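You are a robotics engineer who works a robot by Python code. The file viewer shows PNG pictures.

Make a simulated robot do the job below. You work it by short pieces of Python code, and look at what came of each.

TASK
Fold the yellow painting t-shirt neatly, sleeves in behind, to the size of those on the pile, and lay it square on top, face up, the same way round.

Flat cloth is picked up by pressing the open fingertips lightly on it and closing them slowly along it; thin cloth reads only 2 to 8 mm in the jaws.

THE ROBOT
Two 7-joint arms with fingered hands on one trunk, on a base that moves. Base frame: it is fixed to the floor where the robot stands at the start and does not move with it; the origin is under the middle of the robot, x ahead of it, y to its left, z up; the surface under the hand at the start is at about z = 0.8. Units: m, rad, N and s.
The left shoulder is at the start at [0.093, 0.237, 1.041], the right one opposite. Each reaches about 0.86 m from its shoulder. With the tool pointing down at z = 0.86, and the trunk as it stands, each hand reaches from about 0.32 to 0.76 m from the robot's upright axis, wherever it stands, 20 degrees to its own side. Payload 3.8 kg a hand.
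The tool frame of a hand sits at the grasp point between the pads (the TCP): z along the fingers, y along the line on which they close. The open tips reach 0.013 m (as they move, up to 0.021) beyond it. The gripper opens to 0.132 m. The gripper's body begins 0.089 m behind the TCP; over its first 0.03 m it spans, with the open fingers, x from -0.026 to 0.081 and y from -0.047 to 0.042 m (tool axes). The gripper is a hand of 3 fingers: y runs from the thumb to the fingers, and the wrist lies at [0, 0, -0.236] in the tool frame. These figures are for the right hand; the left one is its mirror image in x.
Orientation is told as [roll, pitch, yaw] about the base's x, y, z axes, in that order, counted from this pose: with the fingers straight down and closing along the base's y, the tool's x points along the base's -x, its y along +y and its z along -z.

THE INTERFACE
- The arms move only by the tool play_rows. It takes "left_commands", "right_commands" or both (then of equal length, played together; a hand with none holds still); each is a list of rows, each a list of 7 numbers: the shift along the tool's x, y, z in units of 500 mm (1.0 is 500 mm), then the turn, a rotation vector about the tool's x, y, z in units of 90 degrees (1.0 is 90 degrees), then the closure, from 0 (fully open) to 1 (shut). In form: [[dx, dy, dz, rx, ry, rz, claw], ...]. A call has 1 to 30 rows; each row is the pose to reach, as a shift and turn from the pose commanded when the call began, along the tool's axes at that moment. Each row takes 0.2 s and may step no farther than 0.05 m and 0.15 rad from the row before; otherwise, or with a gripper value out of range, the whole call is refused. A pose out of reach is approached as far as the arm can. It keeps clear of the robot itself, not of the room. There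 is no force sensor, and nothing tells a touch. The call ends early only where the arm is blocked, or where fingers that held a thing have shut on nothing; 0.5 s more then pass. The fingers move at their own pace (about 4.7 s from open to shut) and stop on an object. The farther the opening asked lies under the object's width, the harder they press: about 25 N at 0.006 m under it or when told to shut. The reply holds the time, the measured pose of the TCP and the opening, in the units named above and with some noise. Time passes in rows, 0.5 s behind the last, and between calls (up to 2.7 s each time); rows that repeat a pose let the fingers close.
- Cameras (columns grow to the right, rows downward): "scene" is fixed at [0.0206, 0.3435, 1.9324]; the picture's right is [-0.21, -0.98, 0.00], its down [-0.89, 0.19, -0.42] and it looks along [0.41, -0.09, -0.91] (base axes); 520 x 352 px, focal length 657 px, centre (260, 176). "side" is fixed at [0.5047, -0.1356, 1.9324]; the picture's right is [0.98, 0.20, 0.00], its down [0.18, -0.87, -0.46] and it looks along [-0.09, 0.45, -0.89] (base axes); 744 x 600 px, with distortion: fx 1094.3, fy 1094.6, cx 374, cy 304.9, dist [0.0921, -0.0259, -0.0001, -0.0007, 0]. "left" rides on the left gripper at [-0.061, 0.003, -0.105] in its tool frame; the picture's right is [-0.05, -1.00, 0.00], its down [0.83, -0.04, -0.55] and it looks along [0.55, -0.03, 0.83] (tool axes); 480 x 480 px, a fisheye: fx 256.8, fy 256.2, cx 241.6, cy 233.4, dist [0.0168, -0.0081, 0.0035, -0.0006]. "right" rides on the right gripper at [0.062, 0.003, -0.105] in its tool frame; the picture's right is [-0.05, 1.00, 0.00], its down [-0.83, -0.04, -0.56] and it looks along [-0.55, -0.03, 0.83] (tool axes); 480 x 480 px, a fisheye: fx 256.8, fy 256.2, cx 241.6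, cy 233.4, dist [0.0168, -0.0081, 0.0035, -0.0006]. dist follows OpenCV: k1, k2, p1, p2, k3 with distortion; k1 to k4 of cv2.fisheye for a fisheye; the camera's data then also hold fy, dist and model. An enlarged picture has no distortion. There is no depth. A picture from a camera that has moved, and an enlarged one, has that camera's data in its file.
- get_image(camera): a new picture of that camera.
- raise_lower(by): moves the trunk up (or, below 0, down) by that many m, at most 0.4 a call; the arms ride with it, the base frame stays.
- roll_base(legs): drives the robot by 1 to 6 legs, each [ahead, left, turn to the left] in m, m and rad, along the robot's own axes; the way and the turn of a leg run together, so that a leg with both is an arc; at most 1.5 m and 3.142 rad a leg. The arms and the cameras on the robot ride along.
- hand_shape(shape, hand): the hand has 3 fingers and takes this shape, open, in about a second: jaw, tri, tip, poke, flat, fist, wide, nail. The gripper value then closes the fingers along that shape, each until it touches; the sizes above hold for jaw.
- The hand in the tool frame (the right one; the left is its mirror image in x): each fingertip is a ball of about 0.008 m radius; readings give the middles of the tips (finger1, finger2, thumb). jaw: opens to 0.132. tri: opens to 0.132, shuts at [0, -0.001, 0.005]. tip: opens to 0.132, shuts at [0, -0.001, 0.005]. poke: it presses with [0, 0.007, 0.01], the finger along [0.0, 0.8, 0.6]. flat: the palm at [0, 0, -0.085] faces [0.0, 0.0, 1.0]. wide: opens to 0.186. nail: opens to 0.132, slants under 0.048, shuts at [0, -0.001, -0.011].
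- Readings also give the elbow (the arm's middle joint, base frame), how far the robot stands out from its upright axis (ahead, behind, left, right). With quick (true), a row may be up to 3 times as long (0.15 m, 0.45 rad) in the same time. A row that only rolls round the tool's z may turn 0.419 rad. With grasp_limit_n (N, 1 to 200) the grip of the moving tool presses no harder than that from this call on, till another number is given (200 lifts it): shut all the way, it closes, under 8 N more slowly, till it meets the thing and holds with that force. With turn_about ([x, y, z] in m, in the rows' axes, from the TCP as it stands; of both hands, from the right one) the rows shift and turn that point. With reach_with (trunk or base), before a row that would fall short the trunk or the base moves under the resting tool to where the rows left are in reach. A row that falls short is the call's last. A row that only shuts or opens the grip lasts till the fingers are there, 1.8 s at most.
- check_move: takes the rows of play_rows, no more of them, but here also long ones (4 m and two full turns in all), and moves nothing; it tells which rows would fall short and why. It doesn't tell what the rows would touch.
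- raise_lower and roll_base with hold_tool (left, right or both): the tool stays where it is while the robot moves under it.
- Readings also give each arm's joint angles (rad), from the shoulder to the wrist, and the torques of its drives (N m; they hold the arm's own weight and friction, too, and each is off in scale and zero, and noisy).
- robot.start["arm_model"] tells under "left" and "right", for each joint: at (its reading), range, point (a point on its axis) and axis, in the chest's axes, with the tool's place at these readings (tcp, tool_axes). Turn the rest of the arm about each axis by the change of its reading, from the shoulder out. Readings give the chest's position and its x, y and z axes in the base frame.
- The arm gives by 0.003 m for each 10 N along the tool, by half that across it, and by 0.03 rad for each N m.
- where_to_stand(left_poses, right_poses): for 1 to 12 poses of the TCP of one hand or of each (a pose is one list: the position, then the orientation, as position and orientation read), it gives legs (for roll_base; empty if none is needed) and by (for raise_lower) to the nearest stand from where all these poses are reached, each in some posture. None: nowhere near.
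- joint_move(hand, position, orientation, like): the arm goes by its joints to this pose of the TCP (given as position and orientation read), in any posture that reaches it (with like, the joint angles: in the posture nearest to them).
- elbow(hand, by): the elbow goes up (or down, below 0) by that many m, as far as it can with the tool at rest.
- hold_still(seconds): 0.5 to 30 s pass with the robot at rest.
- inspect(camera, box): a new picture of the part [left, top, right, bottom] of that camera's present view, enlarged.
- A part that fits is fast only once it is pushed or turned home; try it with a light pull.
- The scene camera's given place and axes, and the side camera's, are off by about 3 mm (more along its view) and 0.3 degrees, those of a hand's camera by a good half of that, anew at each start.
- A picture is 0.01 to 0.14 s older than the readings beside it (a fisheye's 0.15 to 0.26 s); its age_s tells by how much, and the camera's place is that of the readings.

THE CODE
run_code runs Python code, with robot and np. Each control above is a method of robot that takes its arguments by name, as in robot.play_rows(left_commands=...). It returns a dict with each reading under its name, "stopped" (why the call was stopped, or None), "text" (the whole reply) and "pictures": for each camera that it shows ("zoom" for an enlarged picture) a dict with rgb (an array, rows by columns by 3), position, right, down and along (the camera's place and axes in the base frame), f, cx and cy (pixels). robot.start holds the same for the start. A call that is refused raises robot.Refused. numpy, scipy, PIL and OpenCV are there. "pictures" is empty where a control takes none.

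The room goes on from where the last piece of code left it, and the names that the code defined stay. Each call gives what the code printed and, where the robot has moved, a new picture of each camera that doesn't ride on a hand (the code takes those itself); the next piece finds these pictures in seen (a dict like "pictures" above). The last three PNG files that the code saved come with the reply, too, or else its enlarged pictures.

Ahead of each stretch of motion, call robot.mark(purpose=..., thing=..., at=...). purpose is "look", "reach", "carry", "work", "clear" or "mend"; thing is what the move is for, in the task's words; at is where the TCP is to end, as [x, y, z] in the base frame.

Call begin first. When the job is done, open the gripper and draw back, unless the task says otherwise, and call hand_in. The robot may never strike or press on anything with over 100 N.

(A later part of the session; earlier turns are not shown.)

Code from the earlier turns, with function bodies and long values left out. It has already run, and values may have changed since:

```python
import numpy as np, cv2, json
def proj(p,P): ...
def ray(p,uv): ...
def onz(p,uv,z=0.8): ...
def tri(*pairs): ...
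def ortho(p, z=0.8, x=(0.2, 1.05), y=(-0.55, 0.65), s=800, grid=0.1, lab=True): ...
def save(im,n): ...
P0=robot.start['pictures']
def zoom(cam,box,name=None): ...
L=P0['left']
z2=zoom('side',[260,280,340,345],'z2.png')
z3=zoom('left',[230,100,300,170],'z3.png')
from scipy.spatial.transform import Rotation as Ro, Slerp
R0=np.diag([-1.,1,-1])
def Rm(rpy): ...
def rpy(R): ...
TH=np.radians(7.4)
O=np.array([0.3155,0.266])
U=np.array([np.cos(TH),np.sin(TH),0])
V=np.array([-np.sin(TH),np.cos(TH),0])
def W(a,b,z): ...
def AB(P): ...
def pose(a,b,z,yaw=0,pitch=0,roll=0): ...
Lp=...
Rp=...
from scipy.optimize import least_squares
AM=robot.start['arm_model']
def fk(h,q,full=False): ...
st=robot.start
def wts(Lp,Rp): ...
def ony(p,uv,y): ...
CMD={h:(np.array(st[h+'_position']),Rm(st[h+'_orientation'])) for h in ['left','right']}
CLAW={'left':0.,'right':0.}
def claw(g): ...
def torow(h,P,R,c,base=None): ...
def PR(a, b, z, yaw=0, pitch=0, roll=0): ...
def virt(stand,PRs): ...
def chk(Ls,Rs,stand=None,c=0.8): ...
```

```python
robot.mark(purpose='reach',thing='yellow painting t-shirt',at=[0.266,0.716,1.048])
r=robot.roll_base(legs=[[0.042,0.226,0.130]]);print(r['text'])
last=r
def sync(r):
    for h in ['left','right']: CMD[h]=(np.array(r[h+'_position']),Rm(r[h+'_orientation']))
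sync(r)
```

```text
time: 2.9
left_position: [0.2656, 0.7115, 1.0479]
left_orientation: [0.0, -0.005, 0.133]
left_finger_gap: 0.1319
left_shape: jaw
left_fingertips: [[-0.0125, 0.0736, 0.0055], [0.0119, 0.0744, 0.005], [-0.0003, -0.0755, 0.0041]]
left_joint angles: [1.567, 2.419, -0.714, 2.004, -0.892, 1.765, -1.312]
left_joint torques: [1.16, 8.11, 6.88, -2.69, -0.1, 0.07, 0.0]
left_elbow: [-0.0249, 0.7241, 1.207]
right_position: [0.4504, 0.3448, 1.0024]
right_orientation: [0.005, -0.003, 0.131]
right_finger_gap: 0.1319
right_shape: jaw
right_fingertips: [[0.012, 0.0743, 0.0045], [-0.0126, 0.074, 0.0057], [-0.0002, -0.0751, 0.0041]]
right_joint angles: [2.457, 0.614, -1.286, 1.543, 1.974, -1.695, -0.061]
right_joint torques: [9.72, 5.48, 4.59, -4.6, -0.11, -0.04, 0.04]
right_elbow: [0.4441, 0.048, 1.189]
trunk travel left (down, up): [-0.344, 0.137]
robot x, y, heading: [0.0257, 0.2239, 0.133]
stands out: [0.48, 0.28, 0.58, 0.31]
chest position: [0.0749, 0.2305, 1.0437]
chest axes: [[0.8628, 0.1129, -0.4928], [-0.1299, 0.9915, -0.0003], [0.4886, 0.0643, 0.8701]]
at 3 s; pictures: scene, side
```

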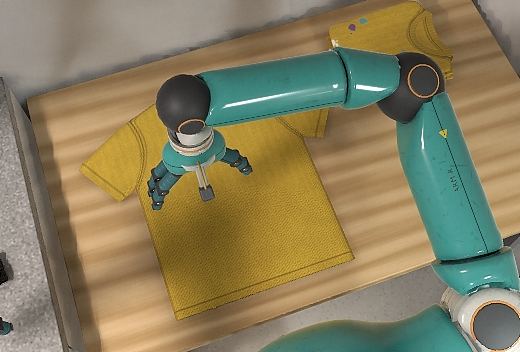

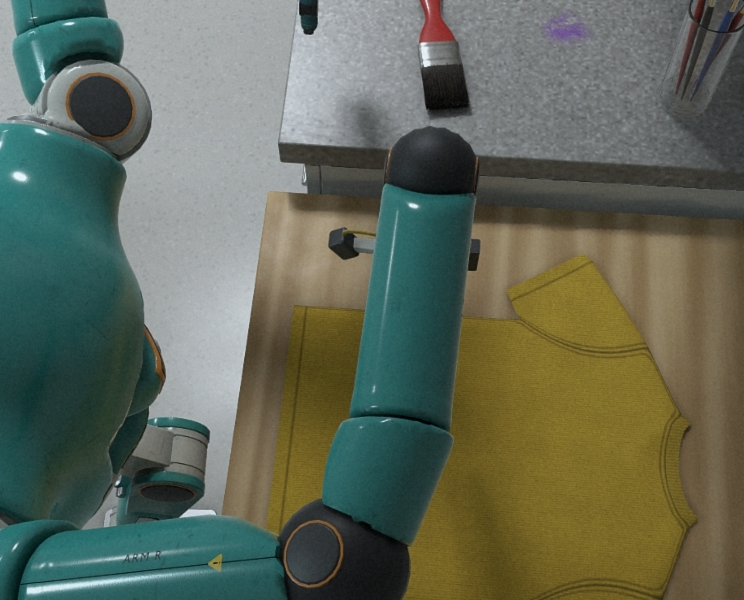

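```python
from scipy.interpolate import PchipInterpolator
def path(h,wps,n,gaps=None,ease=True):
    """wps: list of (P,R); smooth path from commanded pose; returns n (P,R,c)"""
    pts=[CMD[h]]+list(wps)
    Ps=np.array([p for p,_ in pts]);Rs=Ro.from_matrix(np.array([R for _,R in pts]))
    seg=np.linalg.norm(np.diff(Ps,axis=0),axis=1)+0.1*(Rs[:-1].inv()*Rs[1:]).magnitude()+1e-6
    s=np.r_[0,np.cumsum(seg)];s/=s[-1]
    t=np.arange(1,n+1)/n
    if ease: t=0.5*t+0.5*(0.5-0.5*np.cos(np.pi*t))
    t=np.clip(t,0,1)
    PP=PchipInterpolator(s,Ps)(t);RR=Slerp(s,Rs)(t).as_matrix()
    if gaps is None: cs=[CLAW[h]]*n
    elif np.isscalar(gaps): cs=[claw(gaps)]*n
    else: cs=[claw(g) for g in gaps]
    return list(zip(PP,RR,cs))
def brief(r):
    for h in ['left','right']:
        P=np.array(r[h+'_position']);e=P-CMD[h][0]
        print(h,'ab',AB(P).round(4),'err mm',(np.array([e@U,e@V,e[2]])*1000).round(1),'rot err',(Ro.from_matrix(Rm(r[h+'_orientation'])@CMD[h][1].T).as_rotvec()).round(3),'gap',r[h+'_finger_gap'],'tips',r[h+'_fingertips'])
        print('   q',r[h+'_joint angles'],'tau',r[h+'_joint torques'],'elbow',AB(r[h+'_elbow']).round(3))
    print('t',r['time'],'stopped',r['stopped'],'chest',r['chest position'])
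def play(Lp=None,Rp=None,check=False,quiet=False,**kw):
    global last
    k={}
    if Lp:k['left_commands']=[torow('left',*x) for x in Lp]
    if Rp:k['right_commands']=[torow('right',*x) for x in Rp]
    if check:
        r=robot.check_move(**k);print(r['text'].split('left fingertips')[0].split('right fingertips')[0][:900]);return r
    r=robot.play_rows(**k,**kw);last=r
    for h,p in (('left',Lp),('right',Rp)):
        if p: CMD[h]=(np.array(p[-1][0]),np.array(p[-1][1]));CLAW[h]=p[-1][2]
    if not quiet: brief(r)
    if r['stopped']: print('STOPPED',r['text'][:600])
    return r
def cam(c,name=None):
    p=robot.get_image(camera=c)['pictures'][c]
    if name: save(p['rgb'],name)
    return p
def orthoAB(p,z=0.797,a=(-0.08,0.52),b=(-0.32,0.32),s=1200,grid=0.05):
    H=int((a[1]-a[0])*s);Wd=int((b[1]-b[0])*s)
    A=a[1]-(np.arange(H)+.5)/s;B=b[1]-(np.arange(Wd)+.5)/s
    G=np.array([O[0],O[1],z])+A[:,None,None]*U+B[None,:,None]*V
    uv=proj(p,G).astype(np.float32)
    im=cv2.remap(np.ascontiguousarray(p['rgb']),uv[...,0]-0.5,uv[...,1]-0.5,cv2.INTER_CUBIC)
    if grid:
        ov=im.copy()
        for g in np.arange(np.ceil(a[0]/grid-1e-6)*grid,a[1],grid):
            r_=int((a[1]-g)*s);cv2.line(ov,(0,r_),(Wd,r_),(0,0,255),1)
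            for I in (im,ov): cv2.putText(I,'%.2f'%g,(2,r_-2),0,0.4,(255,255,255),1)
        for g in np.arange(np.ceil(b[0]/grid-1e-6)*grid,b[1],grid):
            c=int((b[1]-g)*s);cv2.line(ov,(c,0),(c,H),(0,0,255),1)
            for I in (im,ov): cv2.putText(I,'%.2f'%g,(c+2,12),0,0.4,(255,255,255),1)
        im=cv2.addWeighted(im,0.7,ov,0.3,0)
    return im
# cuff point at 0.62 from the lower corner, TCP 0.028 inside along the sleeve
cuff=np.array([0.245,0.2034])+0.62*np.array([0.0907,0.0536]);sl=np.array([-np.sin(np.radians(30.5)),np.cos(np.radians(30.5))])
gL=cuff-0.029*sl;print(gL)
Lp=path('left',[PR(0.2,0.28,1.01,18),PR(gL[0],gL[1],0.865,30)],20,0.034)
Rp=path('right',[PR(0.03,0.135,0.865)],20,0.034)
r=play(Lp,Rp,check=True)
if 'every row' in r['text']:
    robot.mark(purpose='reach',thing='yellow t-shirt: left sleeve and left hem corner',at=list(Lp[-1][0]))
    play(Lp,Rp)
    pl=cam('left','l.png');pr=cam('right','r.png')
    save(np.hstack([orthoAB(pl,a=(0.2,0.4),b=(0.1,0.3),s=2500,grid=0.02),orthoAB(pr,a=(-0.06,0.14),b=(0.03,0.23),s=2500,grid=0.02)]),'o.png')
```

```text
[0.31595261 0.21164475]
left hand would fall short: row 15, 16, 17, 18, 19, 20 (row 15: joint 2 at its end (1 is at the shoulder); short by 0.01 m and 0.0 rad; another posture of the arm reaches the last pose; with reach_with the robot looks for a place from which the rows are in reach)
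at 3 s; pictures: scene, side
```

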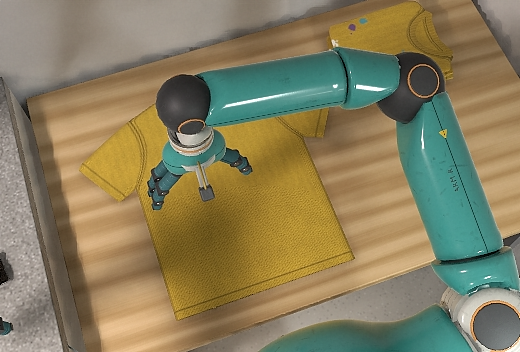

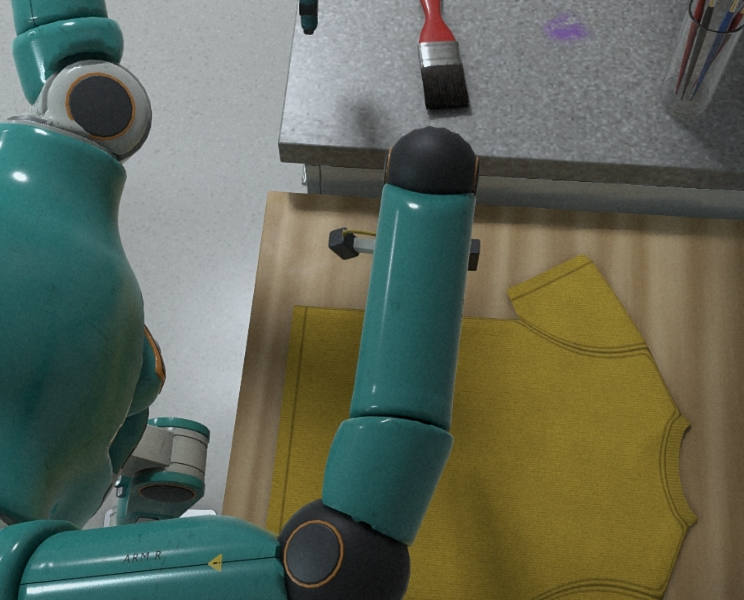

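```python
def chest(r): return np.array(r['chest position']),np.array(r['chest axes']).T
def ik(h,P,R,q0,r=None,w=0.003,ch=None):
    C,A=ch or chest(r or last);Pc=A.T@(P-C);Rc=A.T@R;rg=np.array(AM[h]['range'])
    def f(q):
        p,Rt=fk(h,q);return np.r_[p-Pc,0.3*Ro.from_matrix(Rt@Rc.T).as_rotvec(),w*(q-q0)]
    s=least_squares(f,np.clip(q0,rg[:,0]+1e-3,rg[:,1]-1e-3),bounds=(rg[:,0],rg[:,1]))
    el=C+A@fk(h,s.x,True)[2][3]
    return s.x,np.linalg.norm(s.fun[:6]),el
rng=np.random.default_rng(0)
def sols(h,P,R,n=40,ch=None):
    rg=np.array(AM[h]['range']);out=[]
    for i in range(n):
        q,e,el=ik(h,P,R,rng.uniform(rg[:,0],rg[:,1]),w=0.0005,ch=ch)
        if e<1e-3: out.append((np.min(np.minimum(q-rg[:,0],rg[:,1]-q)),q,el))
    out.sort(key=lambda x:-x[0]);return out
for p in [PR(gL[0],gL[1],0.81,30),PR(0.316,-0.035,0.82,-30),PR(0.03,-0.14,0.81)]:
    print('--')
    for m,q,el in sols('left',*p)[:10]: print(round(m,2),q.round(2),AB(el).round(2))
for wp in [[PR(gL[0],gL[1],0.865,30)],[PR(0.25,0.25,0.96,25),PR(gL[0],gL[1],0.865,30)],[PR(0.15,0.27,0.97,15),PR(gL[0],gL[1],0.865,30)]]:
    Lp=path('left',wp,20,0.034);play(Lp,Rp,check=True)
```

```text
--
0.74 [ 2.22  1.06 -1.82  1.4  -1.24  1.27 -0.33] [0.08 0.38 1.12]
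0.67 [ 2.13  1.07 -1.68  1.4  -1.32  1.34 -0.31] [0.08 0.39 1.11]
0.66 [ 2.13  1.08 -1.66  1.4  -1.33  1.35 -0.31] [0.08 0.39 1.11]
0.59 [ 2.04  1.08 -1.53  1.4  -1.4   1.41 -0.29] [0.08 0.39 1.09]
0.59 [ 2.03  1.08 -1.51  1.4  -1.41  1.42 -0.29] [0.08 0.39 1.09]
0.24 [ 1.67  0.96 -0.87  1.39 -1.78  1.76 -0.3 ] [0.08 0.39 1.  ]
0.24 [ 2.35  1.02 -2.05  1.4   2.04 -1.16  2.76] [0.08 0.36 1.15]
0.18 [ 1.62  0.91 -0.76  1.39  1.29 -1.83  2.82] [0.08 0.38 0.98]
0.15 [ 2.19 -0.25  1.78  1.4  -1.5  -1.62  1.4 ] [0.07 0.04 1.03]
0.15 [ 1.97 -0.25  1.4   1.4   1.88  1.84 -1.7 ] [0.07 0.06 0.98]
--
0.63 [ 2.26  0.45 -1.71  0.97 -1.19  1.38 -1.15] [0.12 0.19 1.1 ]
0.62 [ 2.25  0.45 -1.69  0.97 -1.21  1.39 -1.15] [0.12 0.19 1.1 ]
0.6 [ 2.23  0.45 -1.65  0.97  1.89 -1.41  2.  ] [0.12 0.19 1.1 ]
0.6 [ 2.37  0.41 -1.96  0.96  2.19 -1.26  1.92] [0.11 0.17 1.13]
0.58 [ 2.38  0.41 -1.98  0.96  2.21 -1.25  1.92] [0.11 0.17 1.13]
0.57 [ 2.21  0.45 -1.6   0.97 -1.3   1.43 -1.13] [0.12 0.19 1.09]
0.53 [ 2.17  0.45 -1.5   0.97 -1.39  1.48 -1.12] [0.12 0.19 1.08]
0.48 [ 2.12  0.44 -1.4   0.97  1.66 -1.53  2.03] [0.13 0.2  1.07]
0.42 [ 2.07  0.43 -1.29  0.97 -1.58  1.59 -1.11] [0.13 0.2  1.05]
0.41 [ 2.45  0.37 -2.16  0.96 -0.74  1.19 -1.29] [0.1  0.16 1.15]
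--
0.63 [ 2.33  0.32 -1.54  1.8  -1.4   1.3   0.37] [0.11 0.14 1.12]
0.58 [ 2.22  0.3  -1.43  1.8  -1.49  1.43  0.39] [0.11 0.14 1.09]
0.4 [ 2.57  0.3  -1.76  1.8  -1.18  1.04  0.29] [0.08 0.12 1.19]
0.25 [ 2.08  0.27 -1.3   1.79  1.55 -1.59 -2.75] [0.12 0.15 1.04]
0.23 [ 2.35  0.32 -1.55  1.8   1.76 -1.28 -2.77] [0.11 0.14 1.13]
0.22 [ 1.92  0.21 -1.14  1.79 -1.73  1.79  0.37] [0.11 0.14 0.99]
0.17 [ 1.88  0.19 -1.1   1.79 -1.77  1.84  0.36] [0.11 0.14 0.97]
0.12 [ 1.84  0.17 -1.07  1.79  1.33 -1.89 -2.79] [0.1  0.14 0.96]
0.0 [ 1.74  0.11 -0.98  1.78 -1.91  2.01  0.31] [0.09 0.13 0.93]
0.0 [ 1.74  0.11 -0.98  1.78 -1.91  2.01  0.31] [0.09 0.13 0.93]
every row is in reach

every row is in reach

every row is in reach
at 3 s; pictures: scene, side
```

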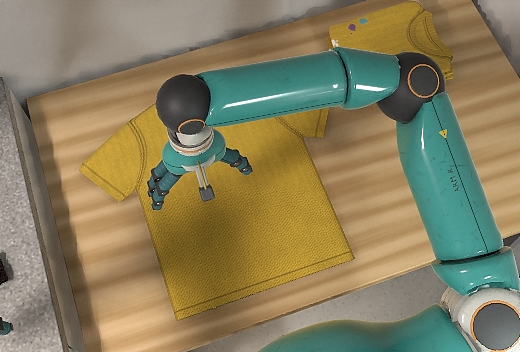

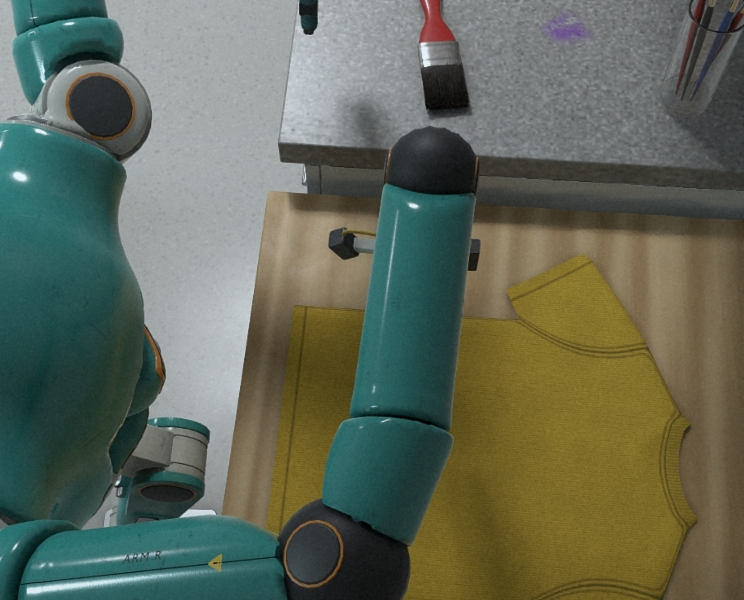

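```python
Lp=path('left',[PR(0.15,0.27,0.97,15),PR(gL[0],gL[1],0.865,30)],20,0.034)
robot.mark(purpose='reach',thing='yellow t-shirt: left sleeve and left hem corner',at=list(Lp[-1][0]))
play(Lp,Rp)
pl=cam('left','l.png');pr=cam('right','r.png')
save(np.hstack([orthoAB(pl,a=(0.2,0.4),b=(0.1,0.3),s=2500,grid=0.02),orthoAB(pr,a=(-0.06,0.14),b=(0.03,0.23),s=2500,grid=0.02)]),'o.png')
```

```text
left ab [0.3165 0.2115 0.8654] err mm [ 0.5 -0.1  0.4] rot err [ 0.003 -0.     0.   ] gap 0.0355 tips [[-0.0115, 0.0246, 0.0047], [0.0124, 0.0252, 0.0052], [0.0003, -0.0267, 0.004]]
   q [1.885, 1.04, -1.084, 1.381, -1.585, 1.723, -0.283] tau [18.13, 8.5, 8.69, -0.06, -0.2, 0.15, 0.07] elbow [0.084 0.394 1.057]
right ab [0.0297 0.1351 0.8654] err mm [-0.3  0.1  0.4] rot err [ 0.004 -0.002  0.002] gap 0.0347 tips [[0.0118, 0.0243, 0.0047], [-0.0121, 0.0254, 0.0055], [0.0004, -0.0267, 0.0035]]
   q [2.363, 0.344, -1.407, 1.78, 1.805, -1.426, 0.356] tau [9.17, 6.03, 5.13, -3.65, -0.1, 0.0, 0.01] elbow [ 0.106 -0.153  1.137]
t 7.3 stopped None chest [0.0749, 0.2304, 1.0441]
at 7 s; pictures: scene, side, l.png, r.png, o.png
```

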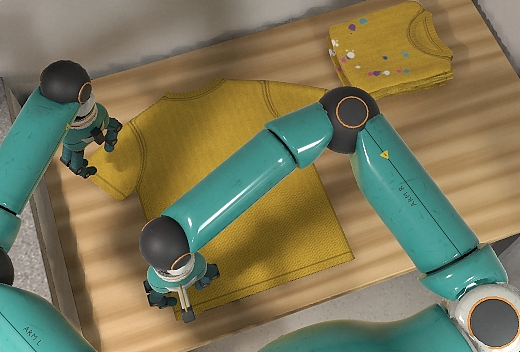

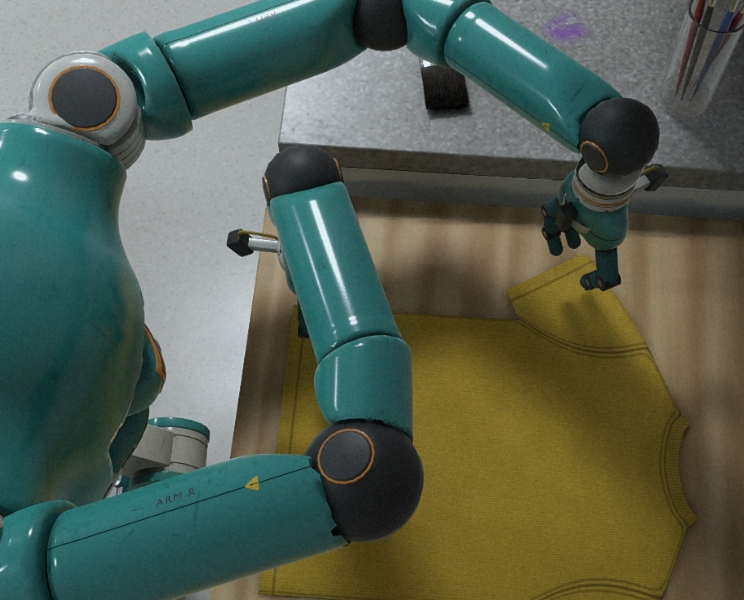

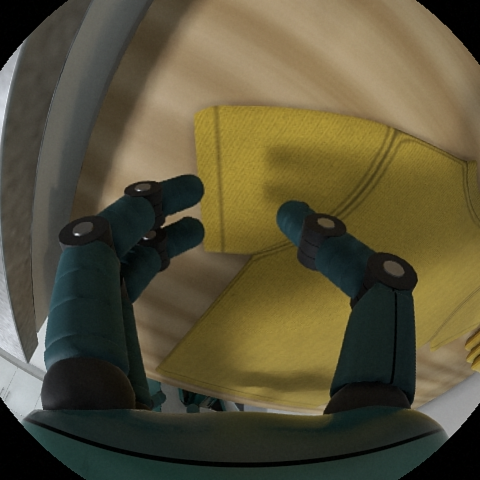

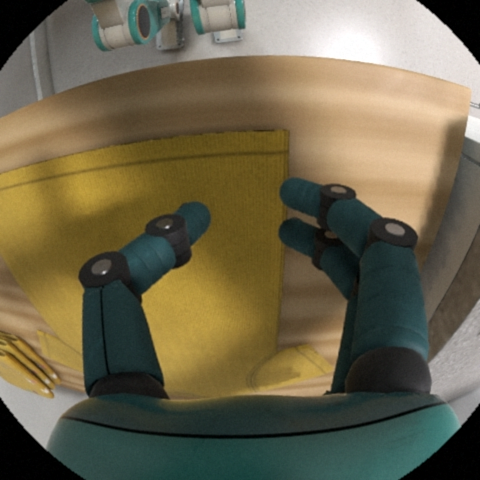

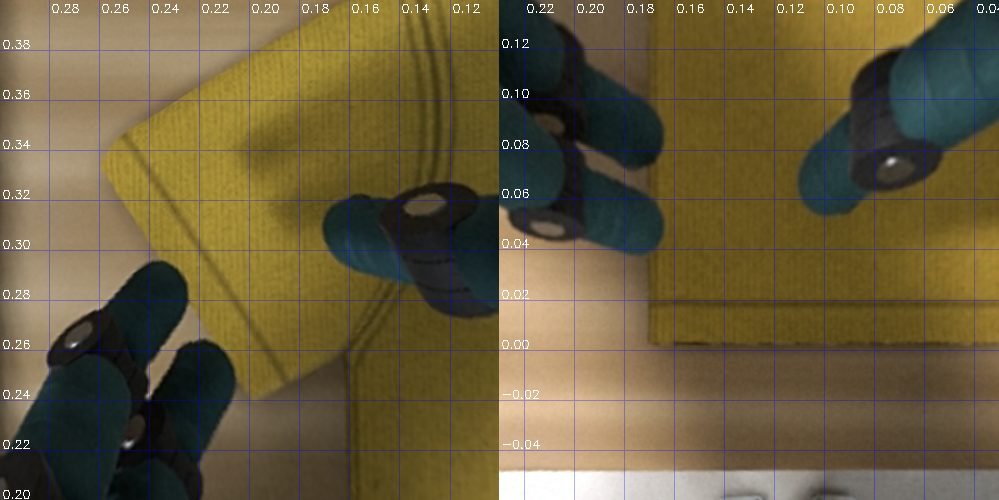

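```python
zp2=zoom('scene',[320,0,470,105])
im=orthoAB(zp2,0.864,a=(0.22,0.48),b=(-0.53,-0.24),s=2500,grid=0.02);save(im,'pile.png')
# joint height/offset fit: register hand-camera map on the start maps by texture
def mapf(p,z,a,b,s=2000): return orthoAB(p,z,a,b,s,None)
def tipsW(r,h):
    P=np.array(r[h+'_position']);R=Rm(r[h+'_orientation']);return P+np.array(r[h+'_fingertips'])@R.T
ims=[]
for h,p in (('left',pl),('right',pr)):
    zz=zoom(h,[150,90,330,270]);im=zz['rgb'].copy()
    for t in tipsW(last,h):
        uv=proj(zz,t);rad=0.008/np.linalg.norm(t-zz['position'])*zz['f'];cv2.circle(im,tuple(int(round(x)) for x in uv),int(rad),(255,0,0),1)
    ims.append(im);globals()['z'+h]=zz
save(np.hstack(ims),'tips.png')
zcuff=zoom('side',[490,240,620,345],'zcuff.png')
```

```text
at 7 s; pictures: pile.png, tips.png, zcuff.png
```

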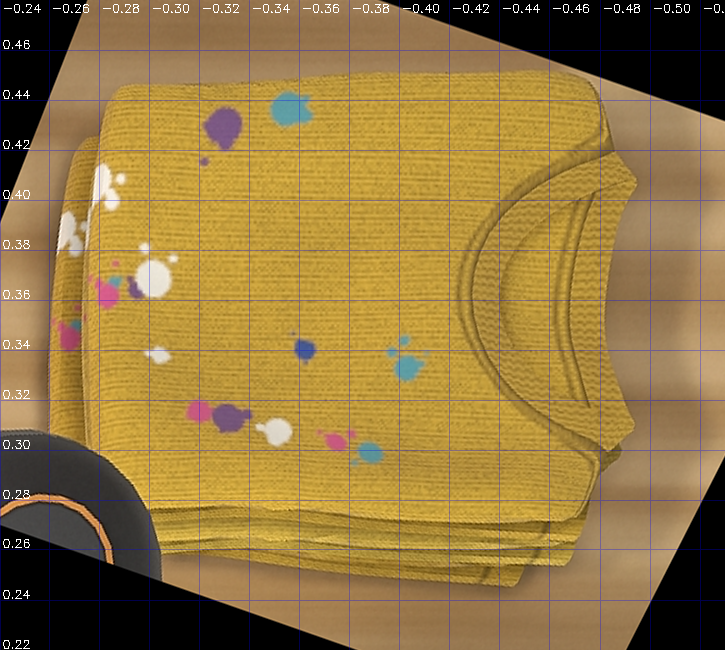

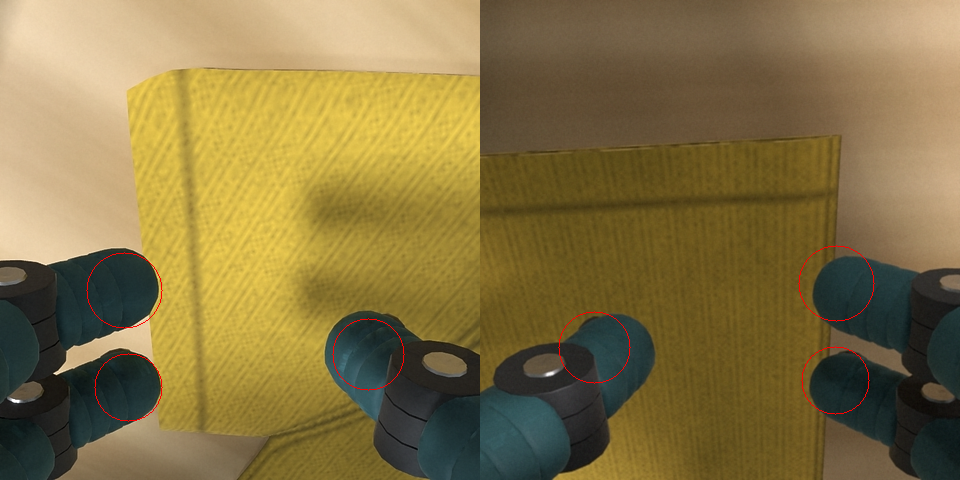

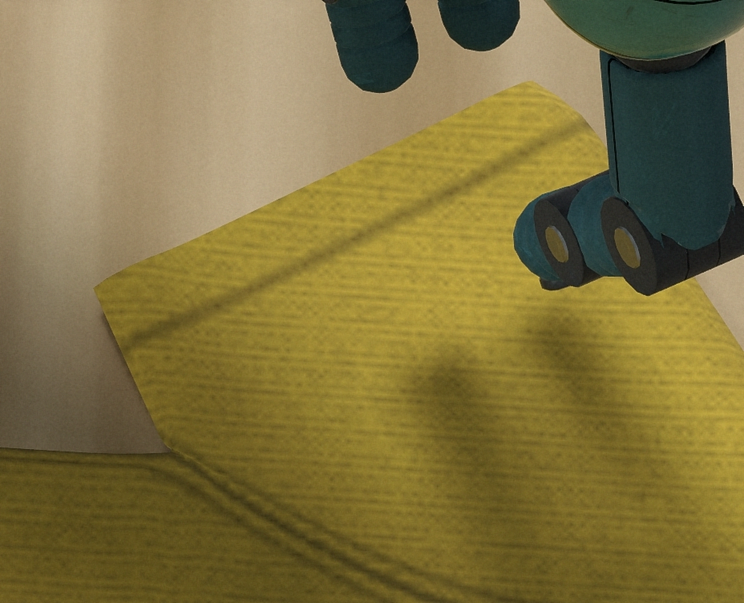

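```python
A1=onz(zcuff,(95,288),0.797);A2=onz(zcuff,(529,81),0.797);A3=onz(zcuff,(168,449),0.797)
print(AB(A1),AB(A2),AB(A3),np.linalg.norm(A1-A2))
for z_ in [0.793,0.797,0.801,0.805]:
    B1=onz(zleft,(160,430),z_);B2=onz(zleft,(127,91),z_);B3=onz(zleft,(270,436),z_)
    print(z_,AB(B1).round(4),AB(B2).round(4),AB(B3).round(4),np.linalg.norm(B1-B2).round(4))
    print('   R hem corner',AB(onz(zright,(840-480,136),z_)).round(4), 'hem line',AB(onz(zright,(838-480,194),z_)).round(4))
print('side hem',AB(onz(z2,(314,230),0.797)),AB(onz(z2,(432,239),0.797)))
print(tri((zcuff,(95,288)),(zleft,(160,430))),tri((zcuff,(529,81)),(zleft,(127,91))))
print(tri((zright,(360,136)),(z3,(200,240))),tri((zright,(360,136)),(z2,(314,230))))
```

```text
[0.24445309 0.20176146 0.797     ] [0.33378393 0.25790207 0.797     ] [0.25995092 0.16579306 0.797     ] 0.10550719250859975
0.793 [0.236  0.1974 0.793 ] [0.3333 0.2603 0.793 ] [0.2564 0.1607 0.793 ] 0.1159
   R hem corner [0.0035 0.1707 0.793 ] hem line [0.0197 0.171  0.793 ]
0.797 [0.239  0.1984 0.797 ] [0.3341 0.2599 0.797 ] [0.259  0.1626 0.797 ] 0.1133
   R hem corner [0.0027 0.1699 0.797 ] hem line [0.0185 0.1703 0.797 ]
0.801 [0.2419 0.1995 0.801 ] [0.3349 0.2596 0.801 ] [0.2615 0.1645 0.801 ] 0.1106
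   R hem corner [0.0019 0.1692 0.801 ] hem line [0.0174 0.1696 0.801 ]
0.805 [0.2449 0.2006 0.805 ] [0.3357 0.2592 0.805 ] [0.264  0.1664 0.805 ] 0.108
   R hem corner [0.0011 0.1685 0.805 ] hem line [0.0162 0.1688 0.805 ]
side hem [-0.00323194  0.16324405  0.797     ] [0.01175114 0.16310998 0.797     ]
(array([0.5313046 , 0.49513461, 0.80229211]), [np.float64(0.0006791793577021782), np.float64(0.0006791793577022281)]) (array([0.61315688, 0.56673281, 0.79423333]), [np.float64(0.00047150383118297386), np.float64(0.00047150383118284593)])
(array([0.29529478, 0.42982843, 0.81169749]), [np.float64(0.0025836280654754906), np.float64(0.0025836280654754316)]) (array([0.29356425, 0.43153911, 0.79640408]), [np.float64(0.0042977755252437385), np.float64(0.004297775525243644)])
at 7 s; pictures: none, as the robot has not moved
```

```python
gL=np.array([0.3165,0.2105]);gR=np.array([0.025,0.1355])
robot.mark(purpose='reach',thing='yellow t-shirt: left sleeve and left hem corner',at=list(W(gL[0],gL[1],0.812)))
Lp=path('left',[PR(gL[0],gL[1],0.820,30)],5);Rp=path('right',[PR(gR[0],gR[1],0.820)],5)
play(Lp,Rp)
def handz(box=[150,100,330,280],name='hz.png'):
    global zleft,zright
    zleft=zoom('left',box);zright=zoom('right',box);save(np.hstack([zleft['rgb'],zright['rgb']]),name)
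zl_old,zr_old=zleft,zright
handz()
zcuff=zoom('side',[490,240,620,345],'zcuff.png')
```

```text
left ab [0.3164 0.21   0.8209] err mm [-0.1 -0.5  0.9] rot err [ 0.006 -0.001  0.001] gap 0.0355 tips [[-0.0115, 0.0246, 0.0047], [0.0124, 0.0252, 0.0052], [0.0003, -0.0267, 0.004]]
   q [1.817, 1.026, -1.103, 1.396, -1.625, 1.648, -0.274] tau [17.42, 9.31, 9.26, 0.09, -0.16, 0.04, 0.06] elbow [0.083 0.395 1.036]
right ab [0.0249 0.1353 0.8203] err mm [-0.1 -0.2  0.3] rot err [ 0.004 -0.002  0.002] gap 0.0347 tips [[0.0118, 0.0243, 0.0047], [-0.0121, 0.0254, 0.0055], [0.0004, -0.0267, 0.0035]]
   q [2.314, 0.309, -1.482, 1.801, 1.728, -1.356, 0.393] tau [8.95, 6.14, 5.1, -2.72, -0.15, 0.05, 0.08] elbow [ 0.109 -0.146  1.115]
t 8.7 stopped None chest [0.0751, 0.2305, 1.0438]
at 9 s; pictures: scene, side, hz.png, zcuff.png
```

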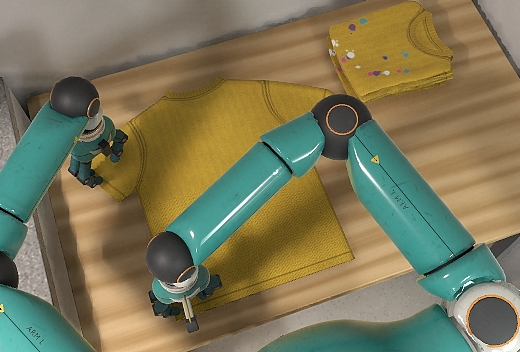

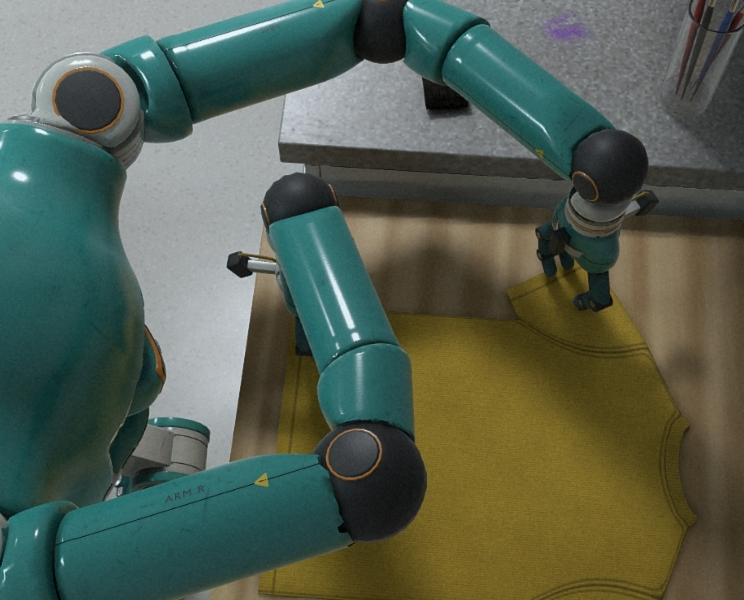

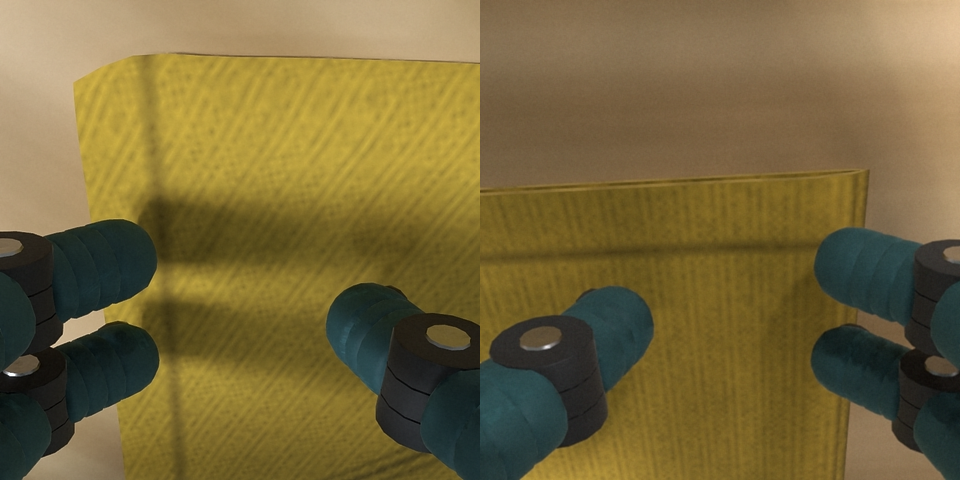

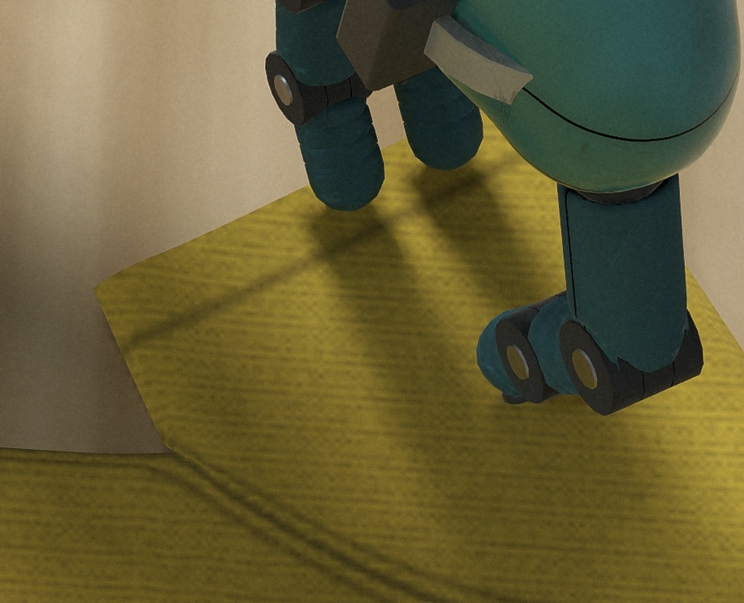

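```python
print('L',tri((zl_old,(127,91)),(zleft,(74,83))),tri((zl_old,(181,69)),(zleft,(144,55))))
print('R',tri((zr_old,(360,136)),(zright,(387,170))))
def Jac(h,q,r):
    C,A=chest(r);q=np.array(q);P,Rt=fk(h,q);J=np.zeros((6,7))
    for i in range(7):
        d=q.copy();d[i]+=1e-5;p,R_=fk(h,d);J[:3,i]=A@(p-P)/1e-5;J[3:,i]=A@Ro.from_matrix(R_@Rt.T).as_rotvec()/1e-5
    return J
def force(h,r,r0):
    J=Jac(h,r[h+'_joint angles'],r);dt=np.array(r[h+'_joint torques'])-np.array(r0[h+'_joint torques'])
    F=-np.linalg.lstsq(J[:3].T,dt,rcond=None)[0];return np.array([F@U,F@V,F[2]]).round(1)
ref=last
Lp=path('left',[PR(gL[0],gL[1],0.812,30)],2);Rp=path('right',[PR(gR[0],gR[1],0.812)],2)
r=play(Lp,Rp);print(force('left',r,ref),force('right',r,ref))
handz()
```

```text
L (array([0.61610802, 0.56621174, 0.80982841]), [np.float64(0.0002550625997064292), np.float64(0.00025506259970651976)]) (array([0.63004228, 0.55878425, 0.8215277 ]), [np.float64(0.0002451183476210538), np.float64(0.0002451183476209732)])
R (array([0.29859308, 0.43659119, 0.78561747]), [np.float64(0.0006859413854636307), np.float64(0.0006859413854638516)])
left ab [0.3163 0.2099 0.8145] err mm [-0.2 -0.6  2.5] rot err [ 0.003 -0.004  0.001] gap 0.0358 tips [[-0.0115, 0.0246, 0.0047], [0.0124, 0.0252, 0.0052], [0.0003, -0.0267, 0.004]]
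   q [1.805, 1.025, -1.105, 1.398, -1.632, 1.634, -0.274] tau [15.27, 7.83, 7.44, 0.21, 0.09, 0.1, 0.03] elbow [0.082 0.396 1.033]
right ab [0.025  0.136  0.8169] err mm [0.  0.5 4.9] rot err [ 0.001 -0.005 -0.   ] gap 0.0355 tips [[0.0118, 0.0243, 0.0047], [-0.0121, 0.0254, 0.0055], [0.0004, -0.0267, 0.0035]]
   q [2.309, 0.302, -1.487, 1.794, 1.723, -1.356, 0.391] tau [7.06, 2.6, 1.88, -2.4, -0.22, 0.4, 0.02] elbow [ 0.109 -0.144  1.113]
t 9.6 stopped None chest [0.0746, 0.2302, 1.044]
[0.5 1.1 4.9] [ 1.4 -3.2 11.3]
at 10 s; pictures: scene, side, hz.png
```

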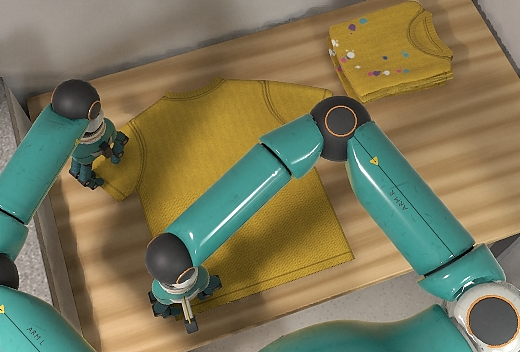

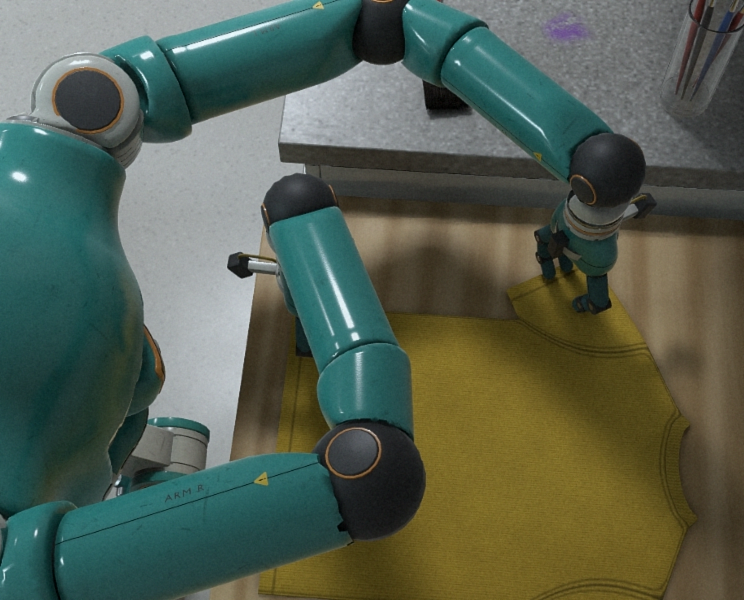

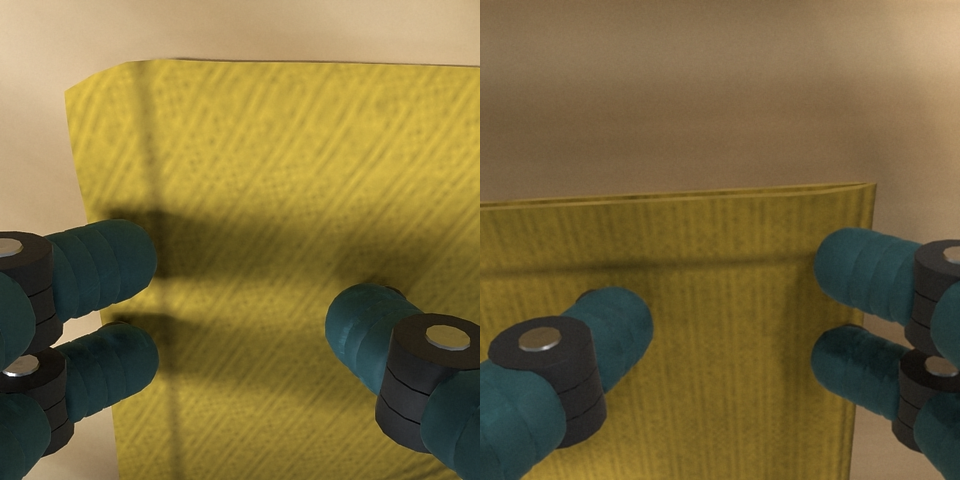

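```python
r=robot.get_image(camera='left');print(r['text'][:1200])
print({h:AB(CMD[h][0]).round(4) for h in CMD},CLAW)
```

```text
taken
{'left': array([0.3165, 0.2105, 0.812 ]), 'right': array([0.025 , 0.1355, 0.812 ])} {'left': 0.7424242424242424, 'right': 0.7424242424242424}
at 10 s; pictures: none, as the robot has not moved
```

```python
def pinch(h,g0,zc,side,gaps=(0.030,0.026,0.022,0.018,0.014,0,0,0,0),frac=1.0):
    """close while the tool shifts along side*y_tool by half the change of gap"""
    P,R=CMD[h];y=R[:,1].copy();y[2]=0;y/=np.linalg.norm(y);out=[];gg=g0
    for g in gaps:
        gg=max(g,gg-0.005,0.004)
        Q=P+side*y*frac*(g0-gg)/2;Q[2]=zc;out.append((Q,R,claw(g)))
    return out
robot.mark(purpose='work',thing='yellow t-shirt: pinch left sleeve and left hem corner',at=list(CMD['left'][0]))
Lp=pinch('left',0.035,0.8118,-1);Rp=pinch('right',0.035,0.8140,-1)
r=play(Lp,Rp);print(force('left',r,ref),force('right',r,ref))
handz([130,80,350,300])
zcuff=zoom('side',[490,240,620,345],'zcuff.png')
```

```text
left ab [0.3236 0.1969 0.8136] err mm [-0.6 -0.2  1.8] rot err [ 0.004 -0.001  0.002] gap 0.0016 tips [[-0.0121, 0.0047, 0.0039], [0.0122, 0.0022, 0.0023], [0.0006, -0.0009, -0.0008]]
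   q [1.822, 0.977, -1.114, 1.349, -1.639, 1.639, -0.276] tau [17.11, 7.72, 8.03, -0.22, -0.19, -0.11, 0.05] elbow [0.089 0.382 1.032]
right ab [0.0257 0.1208 0.8152] err mm [0.7 0.8 1.2] rot err [ 0.005 -0.002 -0.   ] gap 0.0068 tips [[0.0119, 0.0055, 0.0036], [-0.0119, 0.0065, 0.0029], [-0.0005, -0.0055, -0.0003]]
   q [2.295, 0.349, -1.491, 1.857, 1.707, -1.347, 0.407] tau [8.43, 4.81, 3.8, -2.05, 0.27, -0.23, 0.03] elbow [ 0.113 -0.16   1.112]
t 11.9 stopped None chest [0.0748, 0.2305, 1.0439]
[-1.5  1.8  3. ] [1.7 0.9 2.8]
at 12 s; pictures: scene, side, hz.png, zcuff.png
```

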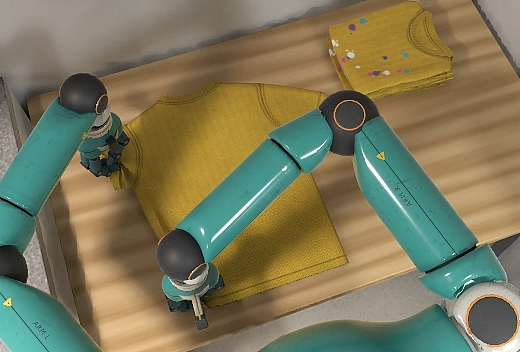

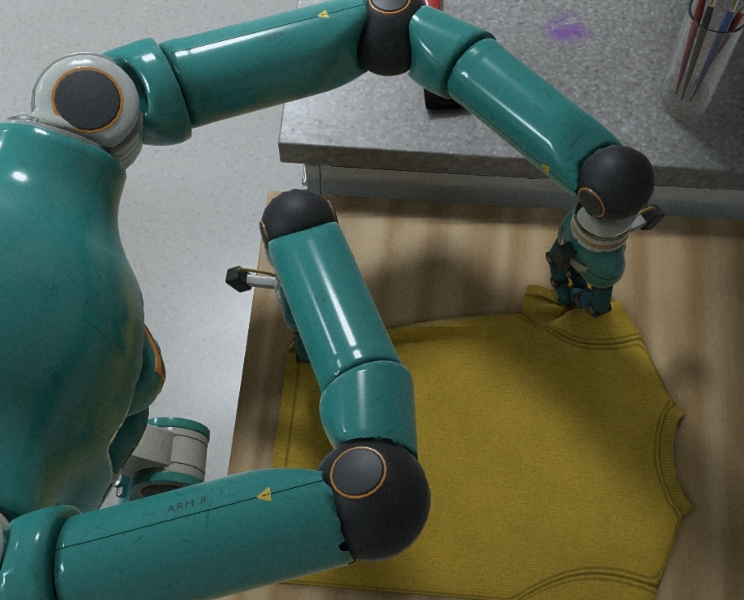

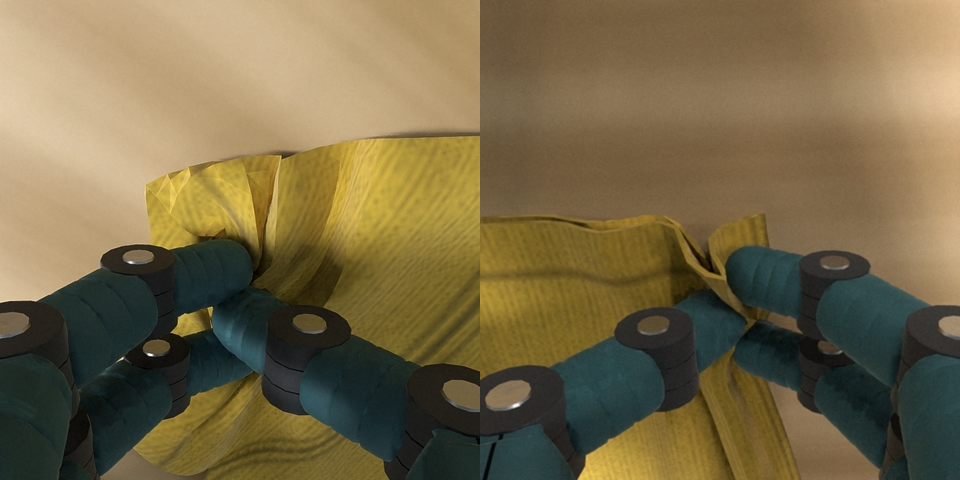

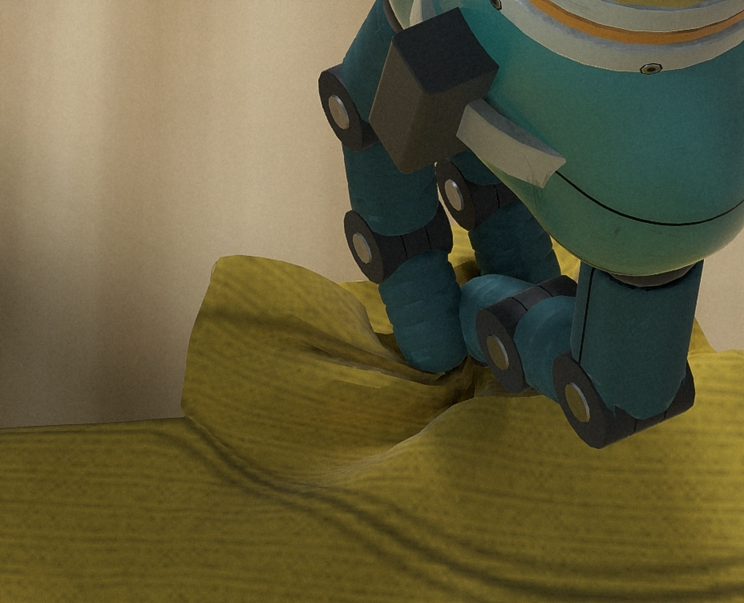

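```python
ZT=0.800
def both(z=ZT,a=(-0.08,0.52),b=(-0.32,0.32),s=1200,name='map'):
    global sc,sd
    sc=zoom('scene',[60,55,400,340]);sd=cam('side')
    save(orthoAB(sc,z,a,b,s),name+'_scene.png');save(orthoAB(sd,z,a,b,s),name+'_side.png')
both()
save(orthoAB(P0['scene'],ZT),'map0.png')
```

```text
at 12 s; pictures: map_scene.png, map_side.png, map0.png
```

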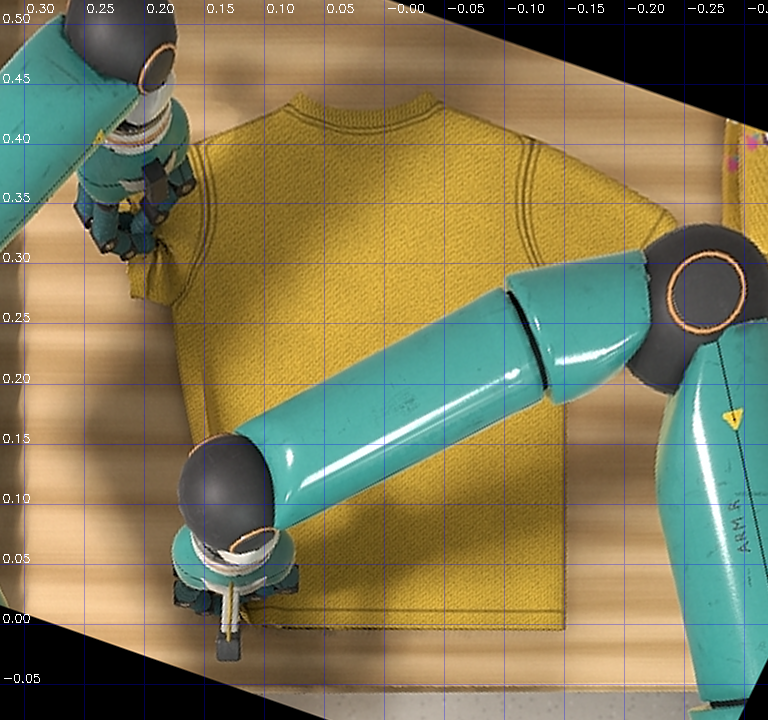

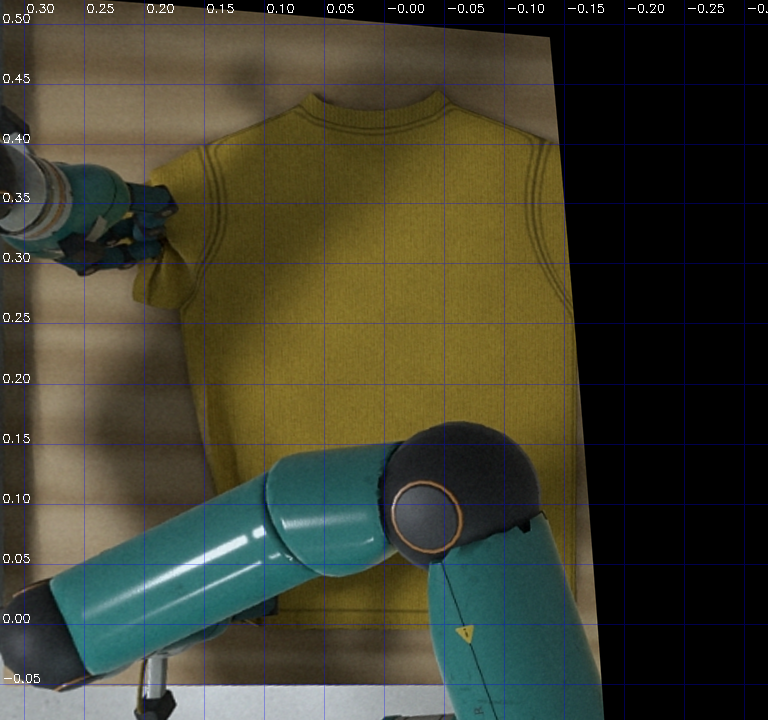

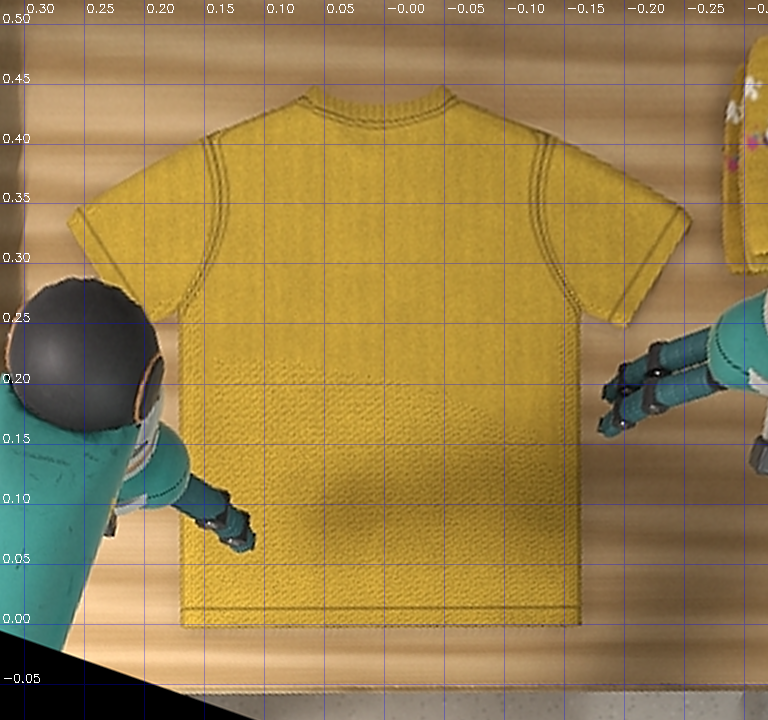

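```python
robot.mark(purpose='work',thing='yellow t-shirt: fold left side and sleeve in',at=list(W(0.321,0.165,0.868)))
Lp=path('left',[PR(0.3225,0.19,0.838,25),PR(0.322,0.165,0.868,17)],6)
Rp=path('right',[PR(0.025,0.119,0.824),PR(0.025,0.114,0.833)],6)
r=play(Lp,Rp)
handz([100,60,380,340])
zcuff=zoom('side',[440,200,680,394],'zcuff.png')
```

```text
left ab [0.3209 0.1643 0.8684] err mm [-1.1 -0.7  0.4] rot err [ 0.002 -0.005  0.001] gap 0.0004 tips [[-0.0121, 0.0047, 0.0039], [0.0119, 0.0009, 0.0007], [-0.0005, -0.0007, 0.0004]]
   q [1.929, 0.934, -1.093, 1.335, -1.6, 1.733, -0.442] tau [19.13, 7.18, 8.84, -0.51, -0.14, 0.09, 0.08] elbow [0.1   0.361 1.057]
right ab [0.0251 0.1138 0.8328] err mm [ 0.1 -0.2 -0.2] rot err [ 0.005 -0.002  0.002] gap 0.0054 tips [[0.0113, 0.0062, 0.0036], [-0.012, 0.0075, 0.0041], [0.0003, -0.0057, 0.0012]]
   q [2.314, 0.38, -1.459, 1.881, 1.738, -1.372, 0.405] tau [8.94, 5.65, 4.98, -3.27, 0.0, -0.03, 0.0] elbow [ 0.113 -0.168  1.122]
t 13.5 stopped None chest [0.0751, 0.2304, 1.0438]
at 14 s; pictures: scene, side, hz.png, zcuff.png
```

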